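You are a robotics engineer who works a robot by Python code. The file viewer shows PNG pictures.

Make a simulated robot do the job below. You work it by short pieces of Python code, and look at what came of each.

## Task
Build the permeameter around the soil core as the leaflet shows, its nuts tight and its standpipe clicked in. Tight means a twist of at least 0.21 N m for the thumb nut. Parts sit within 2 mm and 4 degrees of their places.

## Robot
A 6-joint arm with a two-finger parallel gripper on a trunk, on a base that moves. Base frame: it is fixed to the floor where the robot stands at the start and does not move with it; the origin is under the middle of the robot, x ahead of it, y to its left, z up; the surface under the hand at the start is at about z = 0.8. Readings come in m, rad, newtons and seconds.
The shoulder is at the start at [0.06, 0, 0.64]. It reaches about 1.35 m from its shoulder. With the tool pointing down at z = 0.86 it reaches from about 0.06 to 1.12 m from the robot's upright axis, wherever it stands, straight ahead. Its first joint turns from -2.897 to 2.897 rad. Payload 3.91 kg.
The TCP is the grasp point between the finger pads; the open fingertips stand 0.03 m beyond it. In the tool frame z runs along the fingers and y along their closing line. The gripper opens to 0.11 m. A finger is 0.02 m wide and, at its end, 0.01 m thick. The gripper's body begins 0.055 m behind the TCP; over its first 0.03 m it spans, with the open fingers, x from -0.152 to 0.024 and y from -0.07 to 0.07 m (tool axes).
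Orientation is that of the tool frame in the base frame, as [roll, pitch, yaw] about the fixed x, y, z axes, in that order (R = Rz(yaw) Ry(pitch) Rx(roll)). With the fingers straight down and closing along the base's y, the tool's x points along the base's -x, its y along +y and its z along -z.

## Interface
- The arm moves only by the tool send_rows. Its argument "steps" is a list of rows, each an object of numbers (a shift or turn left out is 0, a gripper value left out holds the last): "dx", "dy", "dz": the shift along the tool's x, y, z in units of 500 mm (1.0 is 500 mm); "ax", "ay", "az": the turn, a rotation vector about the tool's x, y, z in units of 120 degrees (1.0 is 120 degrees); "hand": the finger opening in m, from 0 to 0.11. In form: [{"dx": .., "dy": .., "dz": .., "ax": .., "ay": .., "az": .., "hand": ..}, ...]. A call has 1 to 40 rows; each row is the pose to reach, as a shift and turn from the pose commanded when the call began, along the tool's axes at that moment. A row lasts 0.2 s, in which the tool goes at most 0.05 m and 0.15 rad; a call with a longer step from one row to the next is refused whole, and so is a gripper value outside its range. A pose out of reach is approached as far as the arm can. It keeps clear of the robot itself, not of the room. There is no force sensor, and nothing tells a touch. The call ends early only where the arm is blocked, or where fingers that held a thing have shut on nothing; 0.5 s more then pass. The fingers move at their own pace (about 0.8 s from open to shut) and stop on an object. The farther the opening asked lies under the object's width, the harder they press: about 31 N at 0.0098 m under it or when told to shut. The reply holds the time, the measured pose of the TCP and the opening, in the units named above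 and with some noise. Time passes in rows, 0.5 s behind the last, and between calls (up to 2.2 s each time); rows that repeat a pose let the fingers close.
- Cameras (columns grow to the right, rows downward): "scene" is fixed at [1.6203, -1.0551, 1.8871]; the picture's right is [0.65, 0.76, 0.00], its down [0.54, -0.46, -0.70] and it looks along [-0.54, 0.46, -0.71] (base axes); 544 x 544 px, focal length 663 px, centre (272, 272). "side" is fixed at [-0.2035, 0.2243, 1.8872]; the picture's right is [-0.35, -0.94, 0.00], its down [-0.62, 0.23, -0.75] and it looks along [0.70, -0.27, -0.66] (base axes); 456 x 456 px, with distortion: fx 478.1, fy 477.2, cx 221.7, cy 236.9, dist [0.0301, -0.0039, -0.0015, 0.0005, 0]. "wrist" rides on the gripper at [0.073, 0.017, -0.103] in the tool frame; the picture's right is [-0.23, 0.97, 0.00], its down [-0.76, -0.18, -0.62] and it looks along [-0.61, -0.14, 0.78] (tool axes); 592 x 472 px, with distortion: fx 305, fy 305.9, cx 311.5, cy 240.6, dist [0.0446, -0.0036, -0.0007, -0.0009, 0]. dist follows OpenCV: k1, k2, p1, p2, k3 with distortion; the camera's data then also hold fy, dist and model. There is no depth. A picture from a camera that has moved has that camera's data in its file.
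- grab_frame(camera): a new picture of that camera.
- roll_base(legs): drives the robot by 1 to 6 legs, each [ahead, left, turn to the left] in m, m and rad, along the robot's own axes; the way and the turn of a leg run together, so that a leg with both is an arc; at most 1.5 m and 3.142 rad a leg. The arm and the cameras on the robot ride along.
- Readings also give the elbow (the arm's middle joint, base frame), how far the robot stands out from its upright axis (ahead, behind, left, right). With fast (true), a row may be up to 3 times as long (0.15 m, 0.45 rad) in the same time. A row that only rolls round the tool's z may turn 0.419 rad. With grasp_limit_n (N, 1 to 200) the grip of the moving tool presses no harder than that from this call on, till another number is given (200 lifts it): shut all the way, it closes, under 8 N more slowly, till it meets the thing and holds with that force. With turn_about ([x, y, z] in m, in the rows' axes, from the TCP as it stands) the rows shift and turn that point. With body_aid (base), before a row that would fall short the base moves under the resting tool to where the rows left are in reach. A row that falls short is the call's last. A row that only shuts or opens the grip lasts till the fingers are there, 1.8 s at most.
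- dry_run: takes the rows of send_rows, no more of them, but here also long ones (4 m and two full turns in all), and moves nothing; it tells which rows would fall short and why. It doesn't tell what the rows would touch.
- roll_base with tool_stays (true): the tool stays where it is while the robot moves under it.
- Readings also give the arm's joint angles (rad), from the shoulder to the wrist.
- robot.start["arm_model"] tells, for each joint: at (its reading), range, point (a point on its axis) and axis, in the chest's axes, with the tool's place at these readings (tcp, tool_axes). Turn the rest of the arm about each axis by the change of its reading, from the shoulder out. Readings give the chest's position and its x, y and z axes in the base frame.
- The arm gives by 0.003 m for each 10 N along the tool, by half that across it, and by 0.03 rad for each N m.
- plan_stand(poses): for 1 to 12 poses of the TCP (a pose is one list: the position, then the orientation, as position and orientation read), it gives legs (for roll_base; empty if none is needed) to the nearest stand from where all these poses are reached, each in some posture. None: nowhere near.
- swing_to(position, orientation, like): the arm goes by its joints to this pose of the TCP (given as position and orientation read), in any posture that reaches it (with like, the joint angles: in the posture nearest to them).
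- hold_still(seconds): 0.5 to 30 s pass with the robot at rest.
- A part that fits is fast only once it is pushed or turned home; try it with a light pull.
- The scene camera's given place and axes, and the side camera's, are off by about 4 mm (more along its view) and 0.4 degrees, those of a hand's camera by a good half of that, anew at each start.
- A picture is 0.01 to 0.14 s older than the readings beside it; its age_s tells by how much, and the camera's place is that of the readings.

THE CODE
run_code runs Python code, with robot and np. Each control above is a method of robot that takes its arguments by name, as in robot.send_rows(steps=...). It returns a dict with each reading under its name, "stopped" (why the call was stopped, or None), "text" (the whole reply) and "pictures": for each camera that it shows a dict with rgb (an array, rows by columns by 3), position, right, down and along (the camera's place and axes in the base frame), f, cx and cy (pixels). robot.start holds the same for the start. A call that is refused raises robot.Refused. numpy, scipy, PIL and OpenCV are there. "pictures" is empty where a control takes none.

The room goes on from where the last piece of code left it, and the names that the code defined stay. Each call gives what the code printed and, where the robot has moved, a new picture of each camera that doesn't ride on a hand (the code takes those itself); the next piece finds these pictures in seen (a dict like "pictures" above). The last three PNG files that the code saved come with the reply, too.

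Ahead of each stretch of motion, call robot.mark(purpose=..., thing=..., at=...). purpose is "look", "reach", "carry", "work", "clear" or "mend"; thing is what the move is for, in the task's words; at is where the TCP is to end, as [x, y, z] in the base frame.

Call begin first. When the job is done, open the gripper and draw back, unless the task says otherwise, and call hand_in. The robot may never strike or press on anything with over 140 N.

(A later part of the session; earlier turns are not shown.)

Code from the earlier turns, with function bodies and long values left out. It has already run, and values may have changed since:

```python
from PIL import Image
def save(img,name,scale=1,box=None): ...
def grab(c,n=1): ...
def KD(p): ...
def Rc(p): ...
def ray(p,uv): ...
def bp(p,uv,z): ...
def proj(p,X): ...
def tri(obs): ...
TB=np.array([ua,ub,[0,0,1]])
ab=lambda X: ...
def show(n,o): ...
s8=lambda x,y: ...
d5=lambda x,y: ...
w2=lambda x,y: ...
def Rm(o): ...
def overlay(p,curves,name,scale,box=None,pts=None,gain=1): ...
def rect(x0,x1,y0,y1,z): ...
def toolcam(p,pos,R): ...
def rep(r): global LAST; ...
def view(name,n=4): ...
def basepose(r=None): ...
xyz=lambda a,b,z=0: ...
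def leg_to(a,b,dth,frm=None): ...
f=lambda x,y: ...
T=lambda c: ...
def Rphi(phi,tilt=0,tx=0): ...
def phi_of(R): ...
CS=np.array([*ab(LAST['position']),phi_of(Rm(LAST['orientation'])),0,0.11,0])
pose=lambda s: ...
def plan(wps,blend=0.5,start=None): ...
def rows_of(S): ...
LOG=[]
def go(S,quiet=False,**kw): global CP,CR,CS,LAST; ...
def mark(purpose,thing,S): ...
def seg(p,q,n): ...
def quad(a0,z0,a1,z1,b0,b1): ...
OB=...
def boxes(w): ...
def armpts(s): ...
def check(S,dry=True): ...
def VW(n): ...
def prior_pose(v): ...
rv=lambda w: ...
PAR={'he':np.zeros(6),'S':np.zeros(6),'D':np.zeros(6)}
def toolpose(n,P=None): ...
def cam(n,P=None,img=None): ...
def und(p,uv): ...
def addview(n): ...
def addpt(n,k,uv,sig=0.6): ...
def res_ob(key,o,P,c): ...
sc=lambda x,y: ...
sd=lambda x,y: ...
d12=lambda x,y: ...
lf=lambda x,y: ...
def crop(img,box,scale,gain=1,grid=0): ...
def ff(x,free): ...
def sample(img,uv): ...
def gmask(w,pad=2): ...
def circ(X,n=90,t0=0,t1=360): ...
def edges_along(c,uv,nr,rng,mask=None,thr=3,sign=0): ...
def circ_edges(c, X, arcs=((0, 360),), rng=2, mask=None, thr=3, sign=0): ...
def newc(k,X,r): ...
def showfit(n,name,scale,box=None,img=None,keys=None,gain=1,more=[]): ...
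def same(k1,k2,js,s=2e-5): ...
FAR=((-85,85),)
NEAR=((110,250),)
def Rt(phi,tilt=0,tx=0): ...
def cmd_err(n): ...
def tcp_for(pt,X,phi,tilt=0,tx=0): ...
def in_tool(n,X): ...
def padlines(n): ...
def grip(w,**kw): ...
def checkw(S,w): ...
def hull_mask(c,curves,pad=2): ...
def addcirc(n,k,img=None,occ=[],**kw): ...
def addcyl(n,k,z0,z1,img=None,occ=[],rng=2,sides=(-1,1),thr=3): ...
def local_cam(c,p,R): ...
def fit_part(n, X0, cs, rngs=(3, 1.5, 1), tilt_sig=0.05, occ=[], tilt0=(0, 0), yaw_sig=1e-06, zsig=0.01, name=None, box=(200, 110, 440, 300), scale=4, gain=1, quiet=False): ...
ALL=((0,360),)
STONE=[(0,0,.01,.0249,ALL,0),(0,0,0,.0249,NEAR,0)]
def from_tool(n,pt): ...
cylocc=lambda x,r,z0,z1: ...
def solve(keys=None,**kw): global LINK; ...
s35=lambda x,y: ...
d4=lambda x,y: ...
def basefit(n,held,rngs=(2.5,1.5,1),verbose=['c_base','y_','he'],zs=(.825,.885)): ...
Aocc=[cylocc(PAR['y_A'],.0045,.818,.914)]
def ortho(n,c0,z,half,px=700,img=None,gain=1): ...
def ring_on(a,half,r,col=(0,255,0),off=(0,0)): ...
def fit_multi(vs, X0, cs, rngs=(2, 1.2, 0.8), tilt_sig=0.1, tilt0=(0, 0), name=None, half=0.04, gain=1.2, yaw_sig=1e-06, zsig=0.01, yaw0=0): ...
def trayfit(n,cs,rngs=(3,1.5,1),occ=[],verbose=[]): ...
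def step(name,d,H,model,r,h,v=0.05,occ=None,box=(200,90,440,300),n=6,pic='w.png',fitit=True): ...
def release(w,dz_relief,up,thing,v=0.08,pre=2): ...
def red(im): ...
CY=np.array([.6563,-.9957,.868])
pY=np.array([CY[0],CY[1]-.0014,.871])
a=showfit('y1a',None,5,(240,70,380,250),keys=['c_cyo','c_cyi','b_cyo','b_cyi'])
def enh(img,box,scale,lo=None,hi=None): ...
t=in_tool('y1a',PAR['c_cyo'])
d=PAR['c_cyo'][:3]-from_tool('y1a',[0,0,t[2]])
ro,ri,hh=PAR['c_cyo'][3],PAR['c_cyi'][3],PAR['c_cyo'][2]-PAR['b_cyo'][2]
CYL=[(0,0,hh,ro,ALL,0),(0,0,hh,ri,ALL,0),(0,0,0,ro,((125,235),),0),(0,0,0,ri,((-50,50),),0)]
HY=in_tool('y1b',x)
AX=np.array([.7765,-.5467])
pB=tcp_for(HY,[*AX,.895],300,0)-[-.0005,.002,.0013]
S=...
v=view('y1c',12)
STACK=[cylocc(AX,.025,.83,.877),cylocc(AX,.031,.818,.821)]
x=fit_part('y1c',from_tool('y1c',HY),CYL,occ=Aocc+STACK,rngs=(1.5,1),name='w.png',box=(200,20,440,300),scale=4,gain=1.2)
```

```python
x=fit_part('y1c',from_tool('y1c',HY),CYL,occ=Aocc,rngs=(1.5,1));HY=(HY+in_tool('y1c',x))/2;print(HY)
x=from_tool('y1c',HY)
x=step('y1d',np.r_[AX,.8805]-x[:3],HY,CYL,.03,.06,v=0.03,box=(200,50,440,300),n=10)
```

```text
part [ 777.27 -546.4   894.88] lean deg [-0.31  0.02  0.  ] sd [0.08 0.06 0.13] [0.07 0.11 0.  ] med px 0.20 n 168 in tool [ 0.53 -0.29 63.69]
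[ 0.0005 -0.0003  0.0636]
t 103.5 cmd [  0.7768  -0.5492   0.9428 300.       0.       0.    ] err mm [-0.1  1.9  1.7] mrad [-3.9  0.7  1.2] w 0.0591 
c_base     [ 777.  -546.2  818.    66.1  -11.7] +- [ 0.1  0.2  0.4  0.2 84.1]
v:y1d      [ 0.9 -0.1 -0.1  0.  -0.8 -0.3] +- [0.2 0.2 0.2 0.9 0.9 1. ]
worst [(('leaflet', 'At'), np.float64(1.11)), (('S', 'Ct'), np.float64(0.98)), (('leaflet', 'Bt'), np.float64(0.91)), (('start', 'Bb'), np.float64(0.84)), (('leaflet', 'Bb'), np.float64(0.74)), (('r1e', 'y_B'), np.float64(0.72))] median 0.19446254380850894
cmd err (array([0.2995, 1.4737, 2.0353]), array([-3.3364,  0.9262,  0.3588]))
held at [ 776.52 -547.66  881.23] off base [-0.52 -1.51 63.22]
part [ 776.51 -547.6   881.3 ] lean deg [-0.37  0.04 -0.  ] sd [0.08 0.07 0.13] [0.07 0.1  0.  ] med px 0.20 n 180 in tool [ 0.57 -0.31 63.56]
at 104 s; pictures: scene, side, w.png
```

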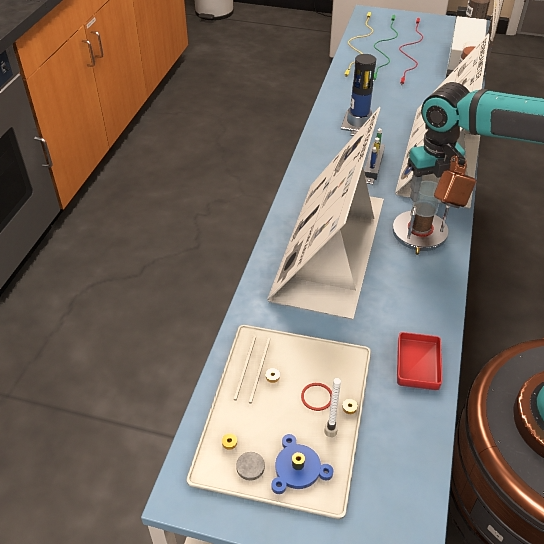

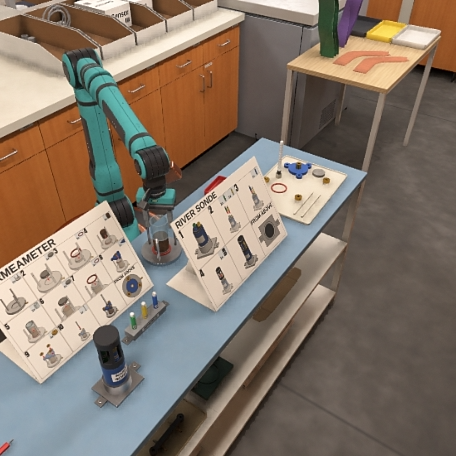

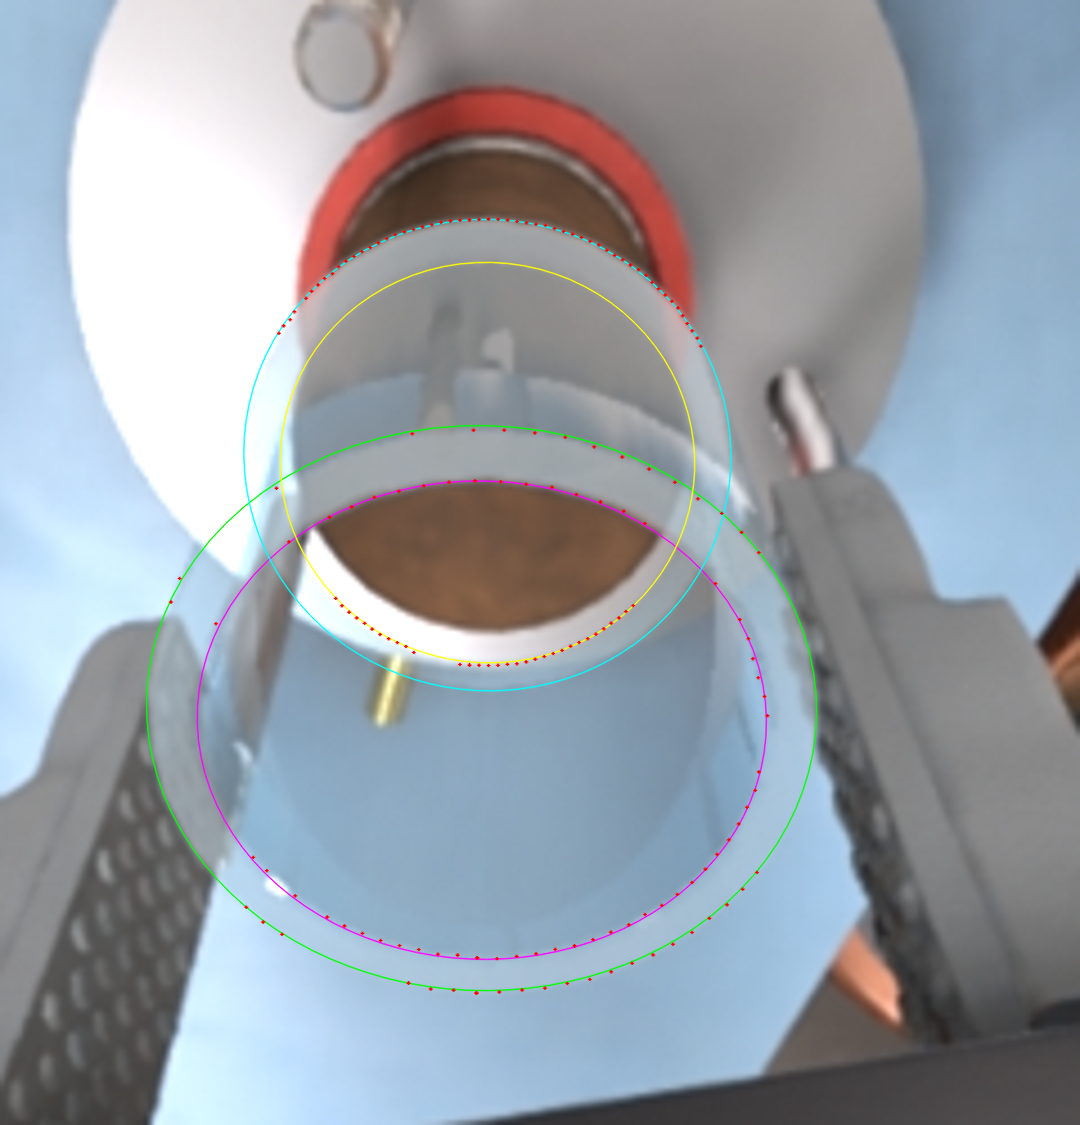

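```python
x=step('y1e',[0,.0009,-.0078],HY,CYL,.03,.06,v=0.012,box=(200,50,440,300),n=8)
```

```text
t 104.9 cmd [  0.7768  -0.5483   0.935  300.       0.       0.    ] err mm [0.9 0.8 2.6] mrad [-3.9  0.7  1.2] w 0.0591 
c_base     [ 777.  -546.2  818.    66.1  -12.7] +- [ 0.1  0.2  0.4  0.2 83.6]
v:y1e      [ 0.4  0.4  0.1  0.4 -0.3 -0.1] +- [0.1 0.2 0.2 1.  0.9 1. ]
worst [(('leaflet', 'At'), np.float64(1.13)), (('S', 'Ct'), np.float64(0.98)), (('leaflet', 'Bt'), np.float64(0.92)), (('start', 'Bb'), np.float64(0.85)), (('leaflet', 'Bb'), np.float64(0.73)), (('r1e', 'y_B'), np.float64(0.72))] median 0.19409230098813202
cmd err (array([0.1819, 1.5297, 2.4969]), array([-4.107 ,  0.8041,  0.9901]))
held at [ 776.41 -546.76  873.89] off base [-0.61 -0.58 55.88]
part [ 776.44 -546.64  874.26] lean deg [-0.47 -0.1   0.  ] sd [0.08 0.07 0.13] [0.07 0.1  0.  ] med px 0.27 n 188 in tool [ 0.6  -0.25 63.26]
at 105 s; pictures: scene, side, w.png
```

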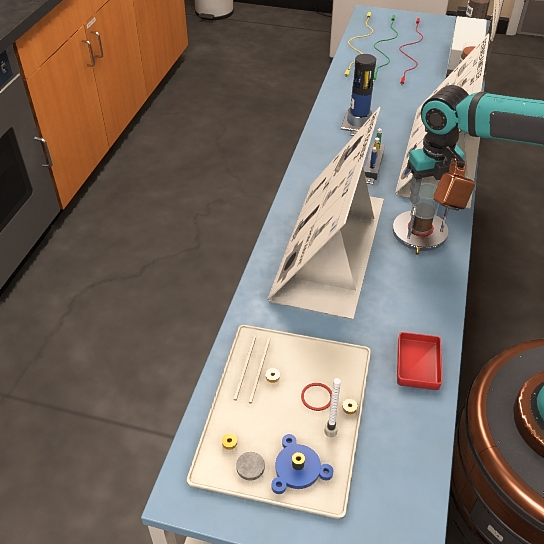

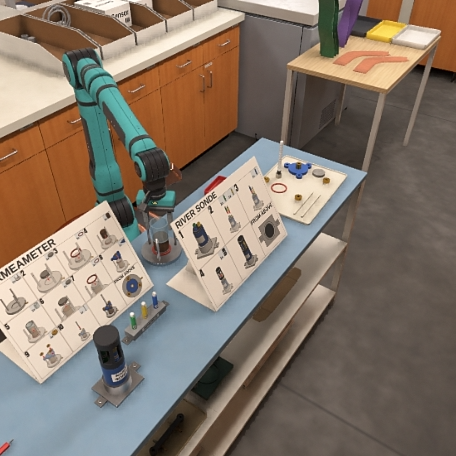

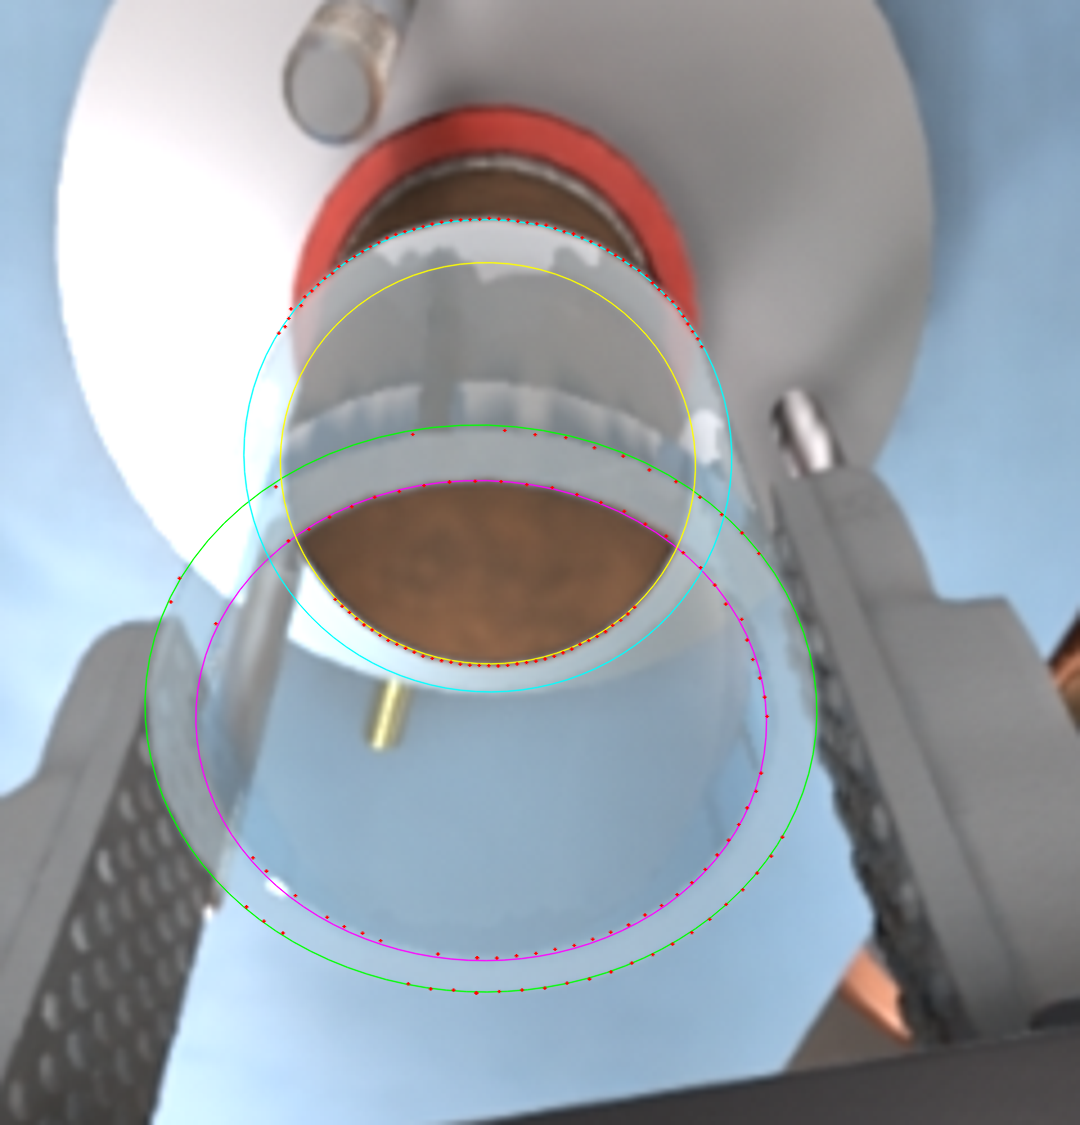

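```python
S=plan([dict(z=CS[2]-.005,v=0.02)],blend=0.2);go(S)
if LOG[-1]['e'][2]<4:
    x=step('y1f',[0,0,-.037],HY,CYL,.03,.06,v=0.04,box=(200,50,440,300),n=8)
```

```text
t 105.9 cmd [  0.7768  -0.5483   0.93   300.       0.       0.    ] err mm [1.1 2.  0.8] mrad [-3.9  0.7  1.2] w 0.0591 [0.572, -0.169, 0.0, 1.998, 0.003, 1.312, -2.532]
t 107.7 cmd [  0.7768  -0.5483   0.893  300.       0.       0.    ] err mm [0.5 0.1 0.8] mrad [-3.9  0.7  1.2] w 0.0591 
c_base     [ 777.  -546.2  818.    66.1  -12. ] +- [ 0.1  0.2  0.4  0.2 83.5]
v:y1f      [ 0.2  0.5  0.3  0.3 -0.1  0. ] +- [0.1 0.2 0.2 1.  0.9 1. ]
worst [(('leaflet', 'At'), np.float64(1.13)), (('S', 'Ct'), np.float64(0.98)), (('leaflet', 'Bt'), np.float64(0.92)), (('start', 'Bb'), np.float64(0.85)), (('leaflet', 'Bb'), np.float64(0.73)), (('r1e', 'y_B'), np.float64(0.72))] median 0.1937983312477501
cmd err (array([0.3228, 1.3025, 2.1609]), array([-2.7198,  0.7168,  0.7349]))
held at [ 776.56 -546.9   831.56] off base [-0.45 -0.69 13.56]
part [ 776.55 -546.8   831.37] lean deg [-0.2   0.22  0.  ] sd [0.11 0.07 0.13] [0.07 0.13 0.  ] med px 0.21 n 154 in tool [ 0.6  -0.29 63.82]
at 108 s; pictures: scene, side, w.png
```

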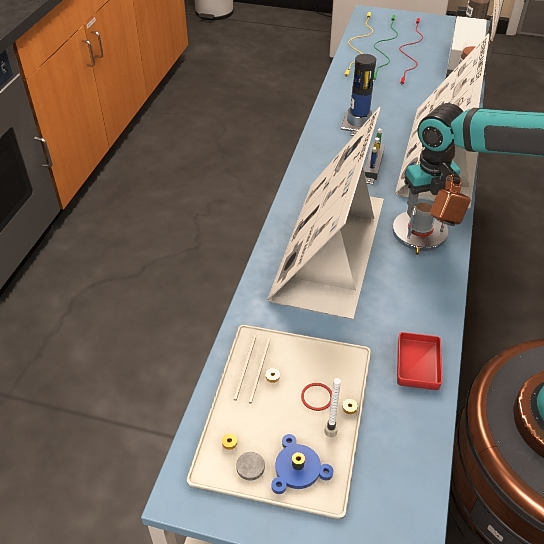

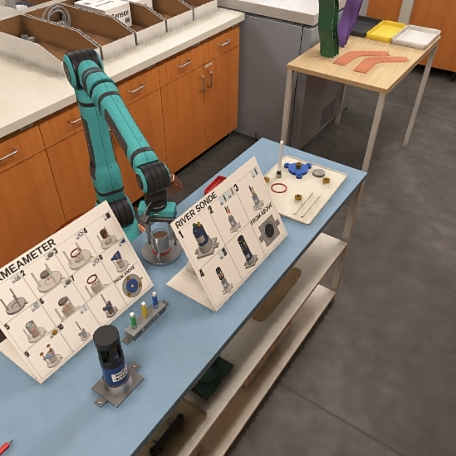

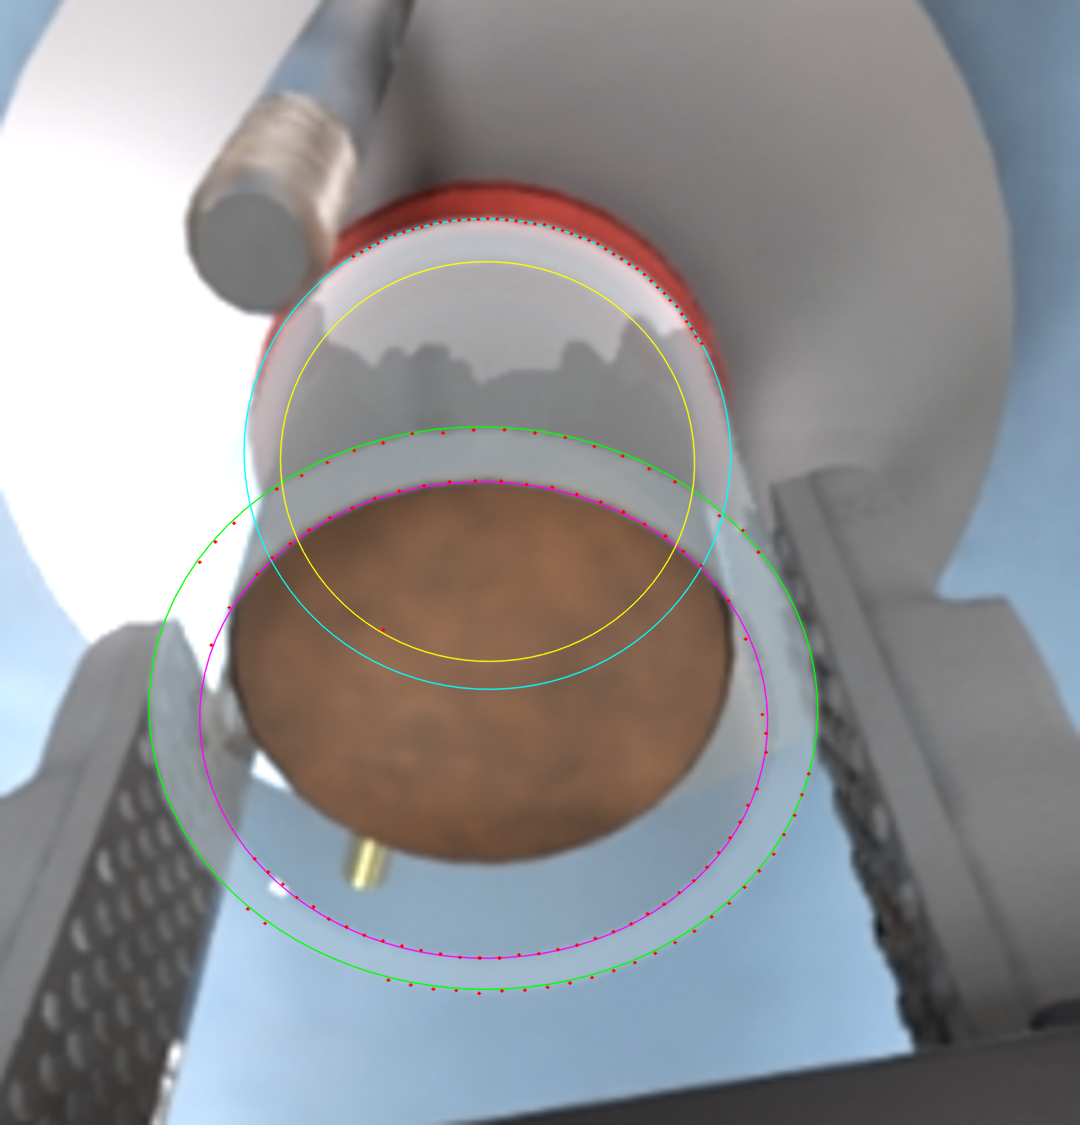

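```python
S=plan([dict(p=CS[:3]+[0,.0003,-.007],v=0.015)],blend=0.2);go(S)
if LOG[-1]['e'][2]<3.6:
    x=step('y1g',[.0002,.0001,-.0052],HY,CYL[:3],.03,.06,v=0.012,box=(200,50,440,300),n=8)
```

```text
t 108.9 cmd [  0.7768  -0.548    0.886  300.       0.       0.    ] err mm [ 0.2  0.6 -0. ] mrad [-3.9  0.7  1.2] w 0.0591 [0.574, -0.152, 0.0, 2.065, 0.003, 1.229, -2.534]
t 110.1 cmd [  0.777   -0.5479   0.8808 300.       0.       0.    ] err mm [0.  0.2 4.8] mrad [-1.2  0.   3.2] w 0.0591 
c_base     [ 777.  -546.2  818.    66.1   -9.3] +- [ 0.1  0.2  0.4  0.2 83.4]
v:y1g      [ 0.1 -0.   0.3  0.1  0.1 -0.1] +- [0.1 0.2 0.2 1.  0.9 1. ]
worst [(('leaflet', 'At'), np.float64(1.13)), (('S', 'Ct'), np.float64(0.98)), (('leaflet', 'Bt'), np.float64(0.92)), (('start', 'Bb'), np.float64(0.85)), (('leaflet', 'Bb'), np.float64(0.74)), (('r1e', 'y_B'), np.float64(0.72))] median 0.19334328458311514
cmd err (array([-0.1242,  1.5933,  5.7864]), array([-0.1138,  0.8388,  2.3596]))
held at [ 776.3  -546.04  822.98] off base [-0.7   0.16  4.99]
part [ 776.2  -546.    822.91] lean deg [-0.13  0.26 -0.  ] sd [0.14 0.07 0.15] [0.08 0.15 0.  ] med px 0.28 n 140 in tool [ 0.6 -0.4 63.7]
at 110 s; pictures: scene, side, w.png
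```

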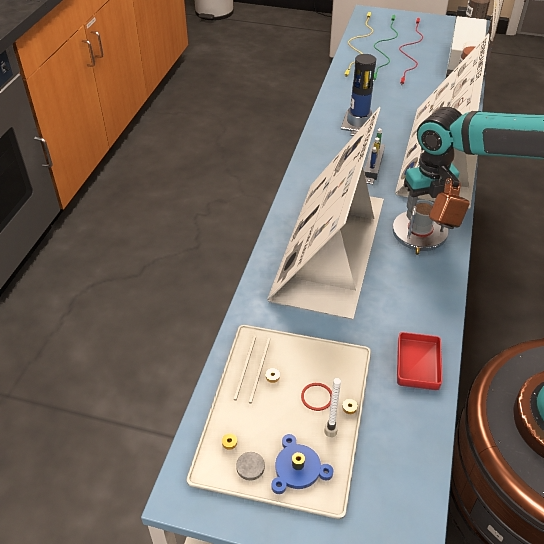

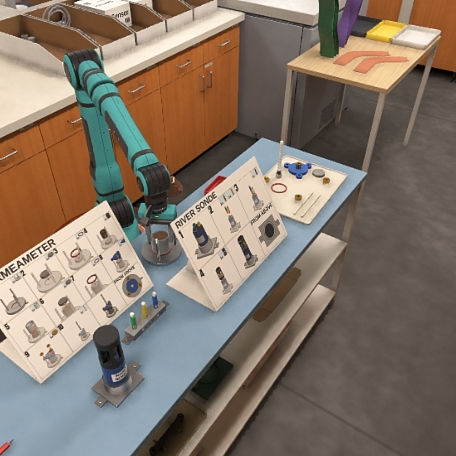

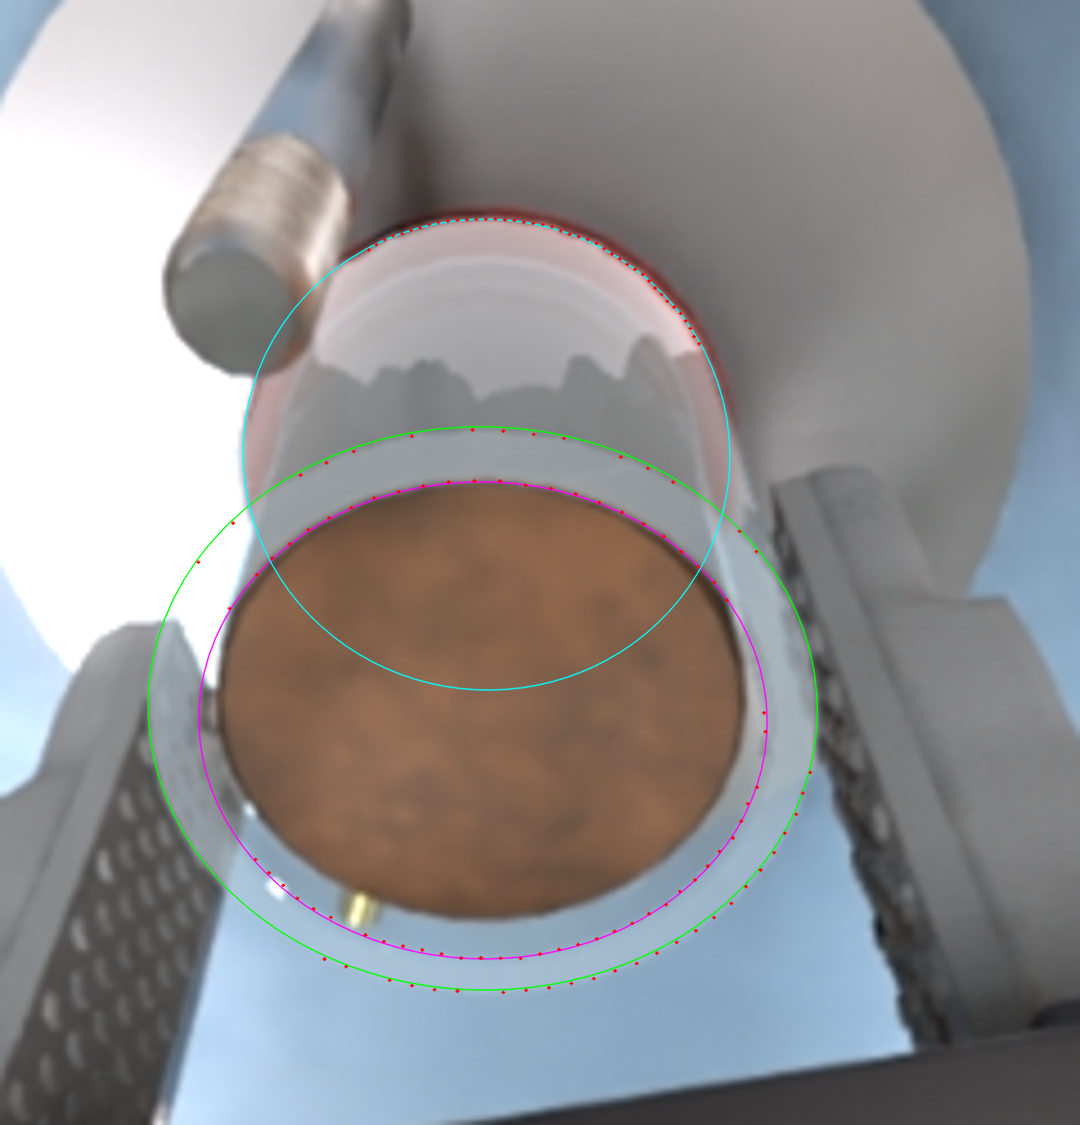

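```python
release(.072,.004,.075,'clear cylinder',pre=3,v=0.12)
v=view('y1h',8);addview('y1h');v['S']=grab('scene',4)
STACK=[cylocc(AX,.031,.818,.882)]
basefit('y1h',STACK,verbose=['c_base'])
xy=fit_part('y1h',[*AX,.8225],CYL[:3],occ=Aocc,name='w.png',box=(200,0,440,220),scale=4,gain=1.2)
pS=np.array([*PAR['c_speck'][:2],.841])-[.0003,.0015,.0005]
S=plan([dict(z=0.968,v=0.12),dict(p=(0.775,-0.975,0.975),hand=0.07),dict(p=(0.575,-1.06,0.975),hand=0.066),dict(p=pS+[0,0.02,.12]),dict(p=pS+[0,0,.06],v=.15),dict(p=pS+[0,0,.018],v=0.1)]);check(S)
```

```text
t 112.3 cmd [  0.777   -0.5479   0.9558 300.       0.       0.072 ] err mm [0.3 0.1 1.9] mrad [-1.2  0.   3.2] w 0.0722 
c_base     [ 777.  -546.2  818.    66.1  -11.1] +- [ 0.1  0.2  0.4  0.2 82.7]
v:y1h      [ 0.   0.4  0.1  0.4 -0.3 -0.1] +- [0.2 0.2 0.2 0.9 0.9 0.9]
worst [(('leaflet', 'At'), np.float64(1.14)), (('S', 'Ct'), np.float64(0.98)), (('leaflet', 'Bt'), np.float64(0.98)), (('start', 'Bb'), np.float64(0.83)), (('r1e', 'y_B'), np.float64(0.72)), (('leaflet', 'Bb'), np.float64(0.69))] median 0.1915357964311711
cmd err (array([0.6091, 0.8236, 1.4096]), array([-0.7164, -0.3875,  1.8935]))
part [ 776.68 -546.14  823.1 ] lean deg [-0.01 -0.25 -0.  ] sd [0.16 0.09 0.21] [0.1  0.18 0.  ] med px 0.18 n 166 in tool [  1.4   -0.34 134.14]
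26 rows {'L2': (0.059, 'cam', 13), 'L1': (0.07, 'cam', 0), 'pipe': (0.057, 'fing+', 18), 'studs': (0.018, 'fing+', 0), 'stack': (0.052, 'fing+', 0)} maxL 0.971 j6 [-144.  -83.] every row is in reach
at 112 s; pictures: scene, side, w.png
```

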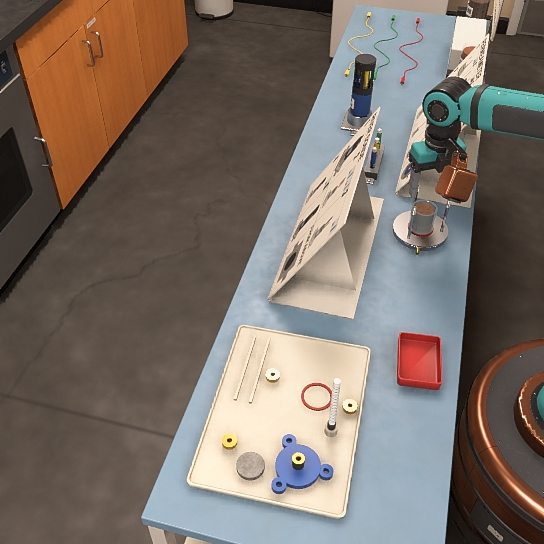

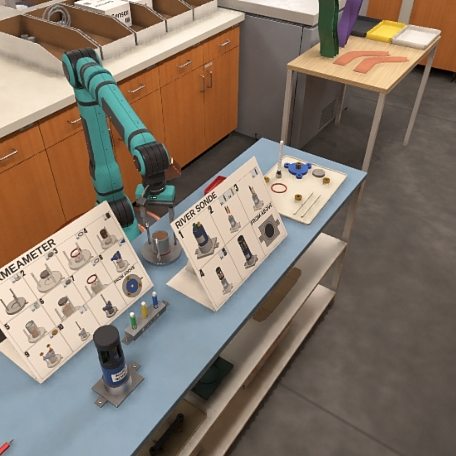

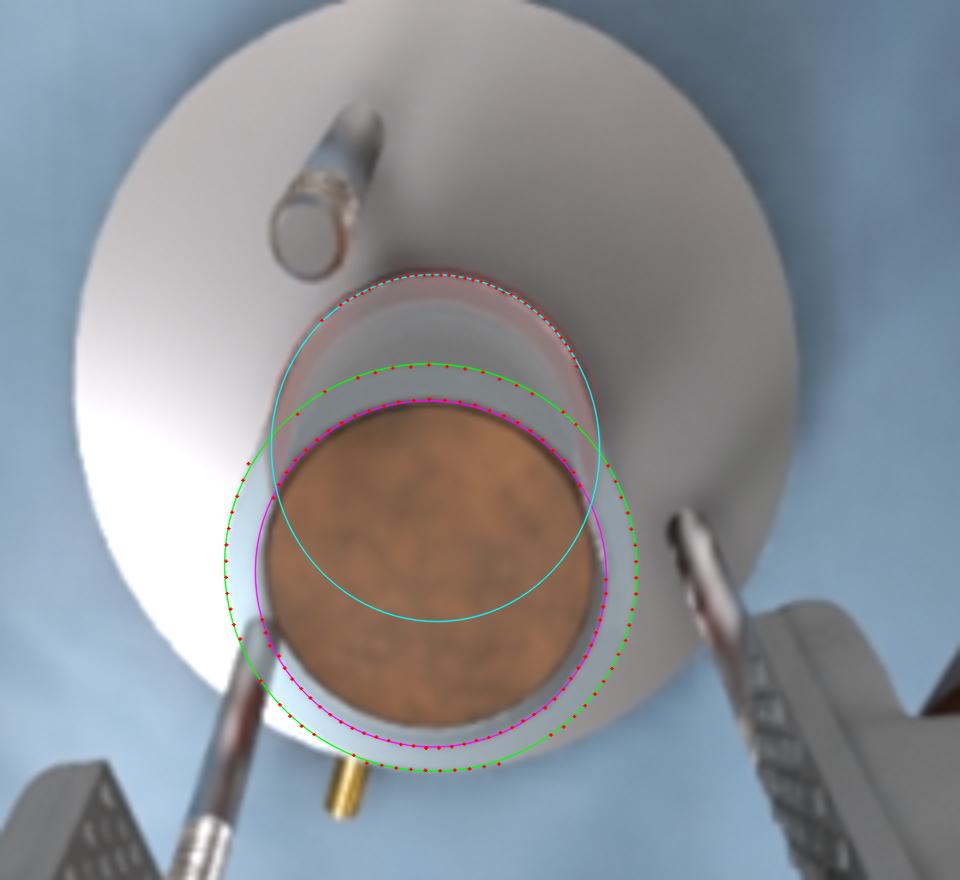

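```python
CC=(PAR['ear1']+PAR['ear2']+PAR['ear3'])/3;print(CC,[np.linalg.norm(PAR['ear%d'%i]-CC) for i in(1,2,3)],[np.degrees(np.arctan2(*(PAR['ear%d'%i]-CC)[1::-1])) for i in(1,2,3)])
print([np.linalg.norm(bp(cam('drive3'),np.array(uv)/2.5,CC[2])-CC) for uv in[(640,225),(720,143),(730,317),(775,175)]])
print('rim',bp(cam('s1b'),(640/2.2,592/2.2),.813))
pS=np.array([*PAR['c_speck'][:2],.841])-[.0003,.0015,.0005]
S=plan([dict(z=0.968,v=0.12),dict(p=(0.775,-0.975,0.975),hand=0.07,phi=312),dict(p=(0.575,-1.06,0.975),hand=0.066,phi=320),dict(p=pS+[0,0.02,.12],phi=325,hand=.064),dict(p=pS+[0,0,.06],v=.15),dict(p=pS+[0,0,.022],v=0.1)]);check(S)
robot.mark(purpose='reach',thing='upper porous stone',at=(pS@TB).tolist());go(S)
v=view('s2a',6);addview('s2a')
trayfit('s2a',[('c_speck',ALL),('b_speck',NEAR),('c_nut2',FAR)])
print(in_tool('s2a',PAR['c_speck']))
showfit('s2a','w.png',2.4,(0,0,592,342));
```

```text
[ 0.6275 -1.2315  0.8182] [np.float64(0.05012536043370411), np.float64(0.05027438840343096), np.float64(0.05017119490321111)] [np.float64(121.51731030453304), np.float64(1.4795085680845292), np.float64(-118.64902609928812)]
[np.float64(0.039380625617084025), np.float64(0.04111052904953341), np.float64(0.03967291682144754), np.float64(0.04059897707164193)]
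rim [ 0.5555 -1.3012  0.813 ]
26 rows {'L2': (0.056, 'cam', 13), 'L1': (0.07, 'cam', 0), 'pipe': (0.06, 'cop', 17), 'studs': (0.018, 'fing+', 0), 'stack': (0.052, 'fing+', 0)} maxL 0.971 j6 [-145. -107.] every row is in reach
t 118.4 cmd [  0.546   -1.2535   0.8625 325.       0.       0.064 ] err mm [ 0.9  0.5 -1.7] mrad [-0.2 -4.8 -1. ] w 0.0633 [-0.503, 0.436, 0.0, 1.377, 0.003, 1.326, -1.892]
b_speck    [  546.4 -1251.9   809.3    24.9   -25.2] +- [  0.2   0.3   0.4   0.1 109.1]
c_nut2     [  497.4 -1217.    822.3    13.6   -58.9] +- [ 0.2  0.2  0.4  0.1 97.4]
c_speck    [  546.4 -1251.9   819.3    24.9    32.6] +- [ 0.2  0.3  0.3  0.1 72.4]
v:s2a      [-0.4 -0.1  0.  -0.   0.1  0.1] +- [0.2 0.2 0.3 1.  1.  1. ]
worst [(('leaflet', 'At'), np.float64(1.15)), (('S', 'Ct'), np.float64(0.98)), (('leaflet', 'Bt'), np.float64(0.98)), (('start', 'Bb'), np.float64(0.83)), (('r1e', 'y_B'), np.float64(0.72)), (('tool', 'f4'), np.float64(0.69))] median 0.189911316514164
cmd err (array([ 0.3544,  0.6967, -1.1291]), array([-0.4667, -4.313 , -1.6983]))
[0.0006 0.0007 0.0421]
at 118 s; pictures: scene, side, w.png
```

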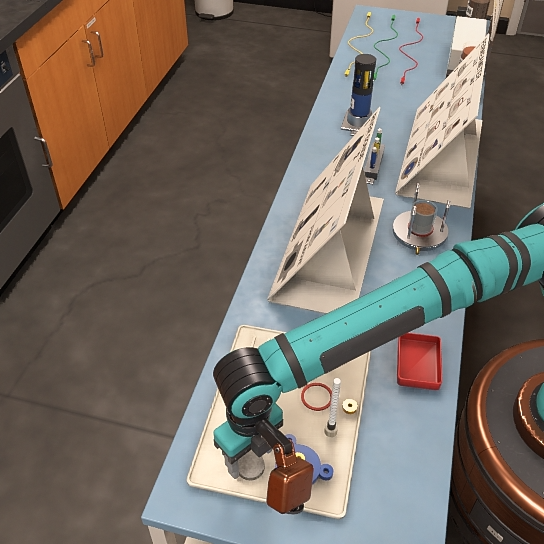

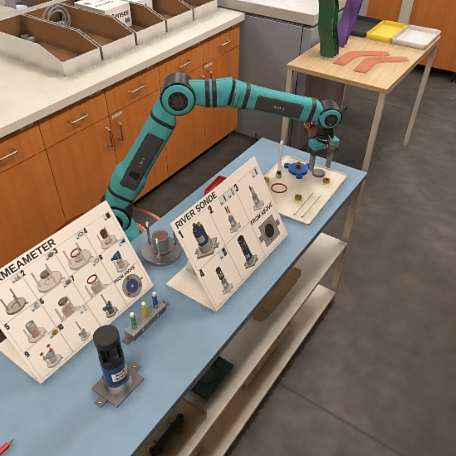

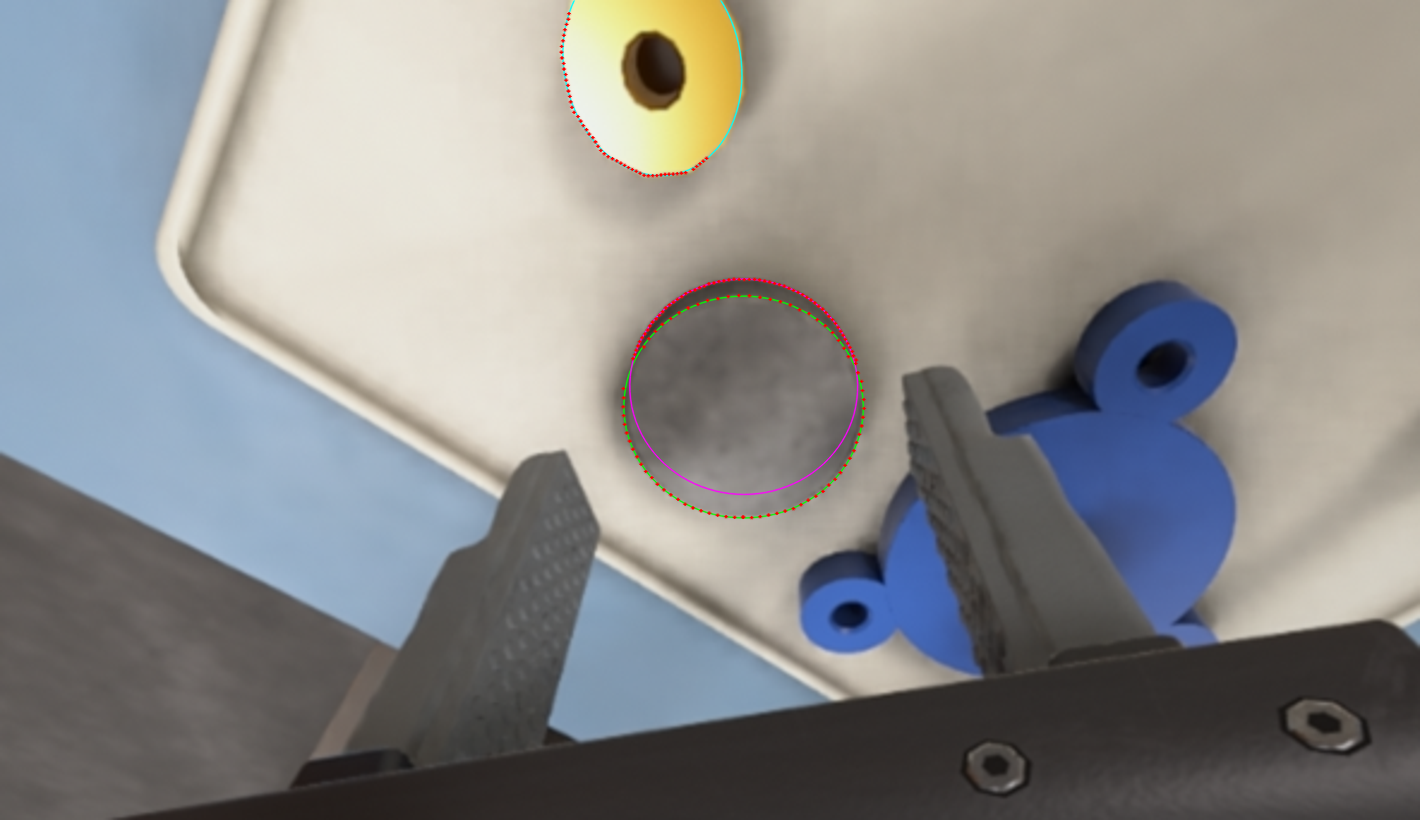

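```python
S=plan([dict(p=CS[:3]+[0,.0004,-.0212],v=0.05)],blend=0.3);S=np.r_[S,S[-1:],S[-1:]];S[-1,5]=0;go(S,grasp_limit_n=18)
v=view('s2b',6);addview('s2b')
x=fit_part('s2b',PAR['b_speck'],STONE);HS=in_tool('s2b',x)
AX=np.array([.7764,-.5462]);OB['stack']=(circ([*AX,.882,.03],30),0.)
if 0.029<HS[2]<0.033:
    pB=tcp_for(HS,[*AX,.905],300,0)-[0,.0018,.0015]
    S=plan([dict(z=0.87,v=0.1),dict(p=(0.548,-1.225,0.95)),dict(p=(0.58,-1.06,0.975),phi=320),dict(p=(0.778,-0.975,0.975),phi=312),dict(p=(pB[0],pB[1],.972),phi=300),dict(T=0.25),dict(p=pB,v=0.08)]);checkw(S,.05)
    robot.mark(purpose='carry',thing='upper porous stone',at=xyz(pB[0],pB[1],0.909).tolist());go(S)
    v=view('s2c',8);addview('s2c');x=from_tool('s2c',HS)
    basefit('s2c',[cylocc(x,.025,x[2],x[2]+.01)]+STACK,verbose=['c_base'])
    x=fit_part('s2c',from_tool('s2c',HS),STONE,occ=Aocc,rngs=(1.5,1),name='w.png',box=(200,20,440,280),scale=4,gain=1.2)
```

```text
t 120.6 cmd [  0.546   -1.2531   0.8413 325.       0.       0.    ] err mm [0.9 0.3 0.2] mrad [ 1.8 -3.7 -1. ] w 0.0485 [-0.503, 0.443, 0.0, 1.403, 0.002, 1.293, -1.892]
part [  547.   -1252.83   808.62] lean deg [-0.11  0.06  0.  ] sd [0.1  0.1  0.23] [0.35 0.38 0.  ] med px 0.10 n 118 in tool [-0.45 -0.14 32.58]
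28 rows {'L2': (0.058, 'cam', 11), 'L1': (0.06, 'cam', 27), 'pipe': (0.055, 'cop', 6), 'studs': (0.01, 'fing+', 27), 'stack': (0.024, 'fing+', 27)} maxL 0.955 j6 [-145. -107.] every row is in reach
t 127.5 cmd [  0.7763  -0.5475   0.9361 300.       0.       0.    ] err mm [1.6 1.  0.8] mrad [-0.1  4.1  2.2] w 0.0485 [0.574, -0.171, 0.0, 1.988, 0.002, 1.319, -2.534]
c_base     [ 777.  -546.2  818.    66.1  -12.7] +- [ 0.1  0.2  0.4  0.2 82.3]
v:s2c      [-0.1  0.5  0.1  0.3 -0.   0. ] +- [0.1 0.2 0.2 0.9 0.9 1. ]
worst [(('leaflet', 'At'), np.float64(1.16)), (('S', 'Ct'), np.float64(0.99)), (('leaflet', 'Bt'), np.float64(0.98)), (('start', 'Bb'), np.float64(0.83)), (('r1e', 'y_B'), np.float64(0.72)), (('tool', 'f4'), np.float64(0.69))] median 0.19191984523870542
cmd err (array([0.5134, 1.7436, 0.8929]), array([-0.4263,  3.371 ,  1.5334]))
part [ 776.75 -546.16  904.55] lean deg [0.09 0.22 0.  ] sd [0.07 0.13 0.24] [0.32 0.43 0.  ] med px 0.10 n 113 in tool [-0.33 -0.14 32.43]
at 128 s; pictures: scene, side, w.png
```

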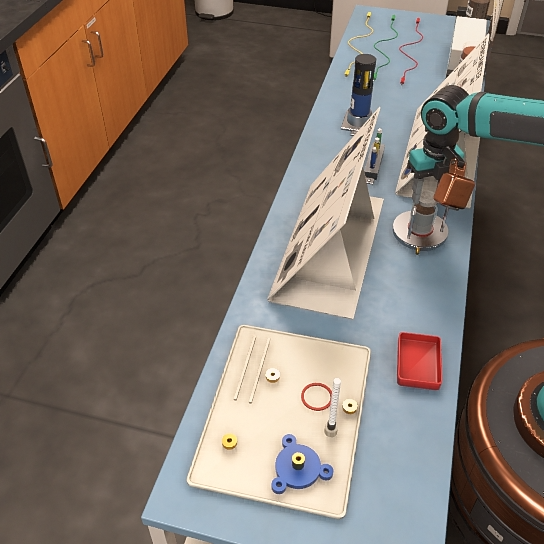

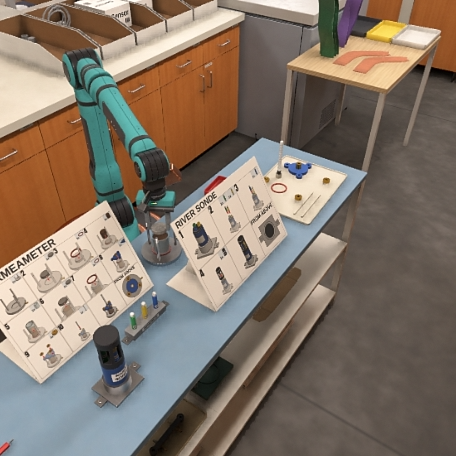

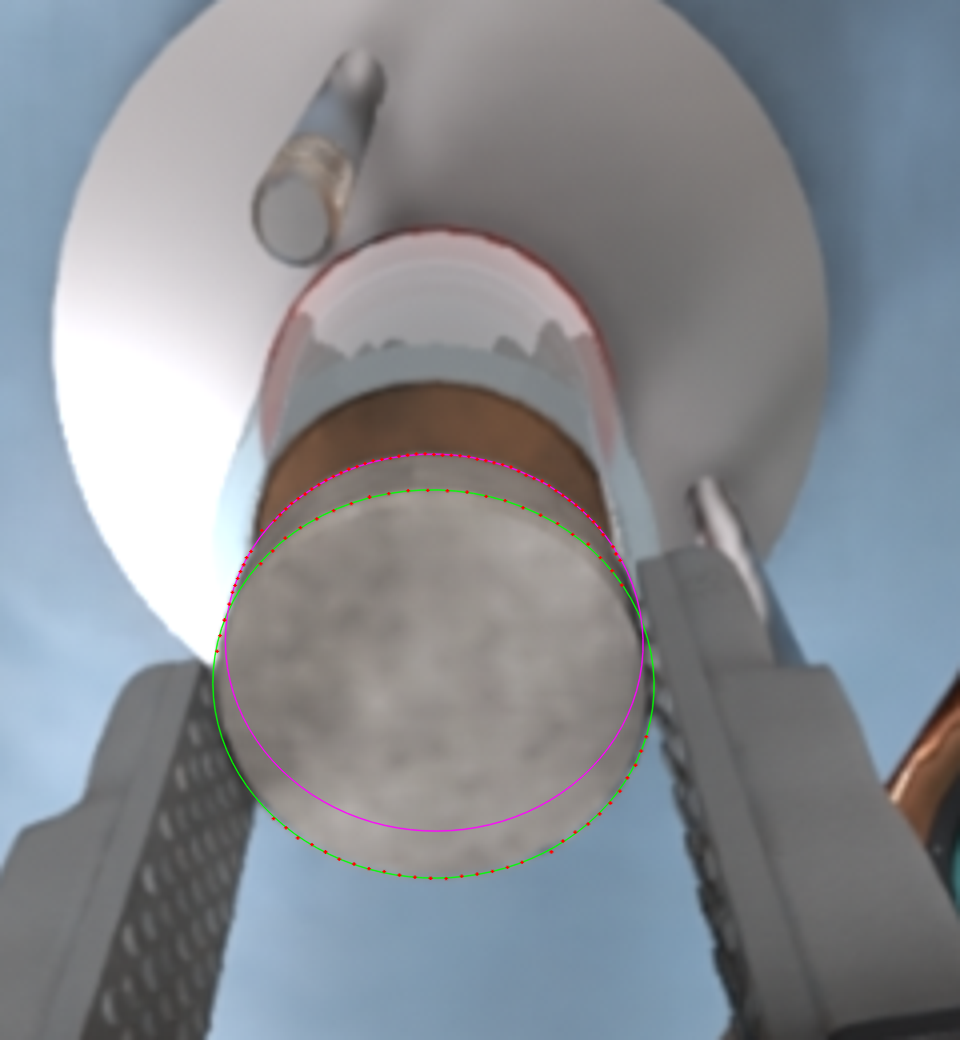

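```python
HS=np.array([-.0004,-.00014,.0325])
x=step('s2d',np.r_[AX,.8848]-x[:3]+[0,.0003,0],HS,STONE,.025,.01,v=0.035,box=(200,60,440,290))
d=AX-x[:2]
if np.linalg.norm(d)<.0009:
    x=step('s2e',np.r_[d*.8,.8775-x[2]],HS,STONE[:1],.025,.01,v=0.014,box=(200,60,440,290),pic='w2.png')
```

```text
t 129.3 cmd [  0.7759  -0.5473   0.9163 300.       0.       0.    ] err mm [ 0.4 -0.1  2.3] mrad [-0.1  4.1  2.2] w 0.0485 
c_base     [ 777.  -546.3  818.    66.1  -16.7] +- [ 0.1  0.2  0.4  0.2 82.2]
v:s2d      [-0.5  0.6  0.1  0.4  0.1  0.1] +- [0.1 0.2 0.2 1.  0.9 1. ]
worst [(('leaflet', 'At'), np.float64(1.16)), (('S', 'Ct'), np.float64(0.99)), (('leaflet', 'Bt'), np.float64(0.99)), (('start', 'Bb'), np.float64(0.83)), (('r1e', 'y_B'), np.float64(0.72)), (('tool', 'f4'), np.float64(0.68))] median 0.19200752594617154
cmd err (array([-0.0504,  0.8969,  1.9706]), array([-0.1651,  3.3274,  1.3344]))
held at [ 775.87 -546.8   885.8 ] off base [-1.15 -0.53 67.83]
part [ 775.82 -546.62  886.03] lean deg [0.29 0.21 0.  ] sd [0.07 0.13 0.25] [0.32 0.44 0.  ] med px 0.11 n 113 in tool [-0.22 -0.09 32.28]
t 131.1 cmd [  0.7764  -0.5468   0.908  300.       0.       0.    ] err mm [0.2 0.1 1.8] mrad [ 3.5 -2.1  2.2] w 0.0485 
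c_base     [ 777.  -546.2  818.    66.   -11.4] +- [ 0.1  0.2  0.4  0.2 82. ]
v:s2e      [-0.2 -0.1  0.5 -0.1  0.4 -0.1] +- [0.1 0.2 0.2 1.  0.9 0.9]
worst [(('leaflet', 'At'), np.float64(1.16)), (('S', 'Ct'), np.float64(0.99)), (('leaflet', 'Bt'), np.float64(0.98)), (('start', 'Bb'), np.float64(0.83)), (('r1e', 'y_B'), np.float64(0.72)), (('tool', 'f4'), np.float64(0.69))] median 0.19011988026010904
cmd err (array([-0.2891,  0.445 ,  2.6075]), array([ 2.2473, -1.2298,  1.3265]))
held at [ 776.2  -546.69  878.14] off base [-0.82 -0.45 60.15]
part [ 776.16 -546.49  878.3 ] lean deg [ 0.52 -0.    0.  ] sd [0.15 0.32 0.5 ] [0.51 0.53 0.  ] med px 0.14 n 59 in tool [-0.21 -0.07 32.33]
at 131 s; pictures: scene, side, w.png, w2.png
```

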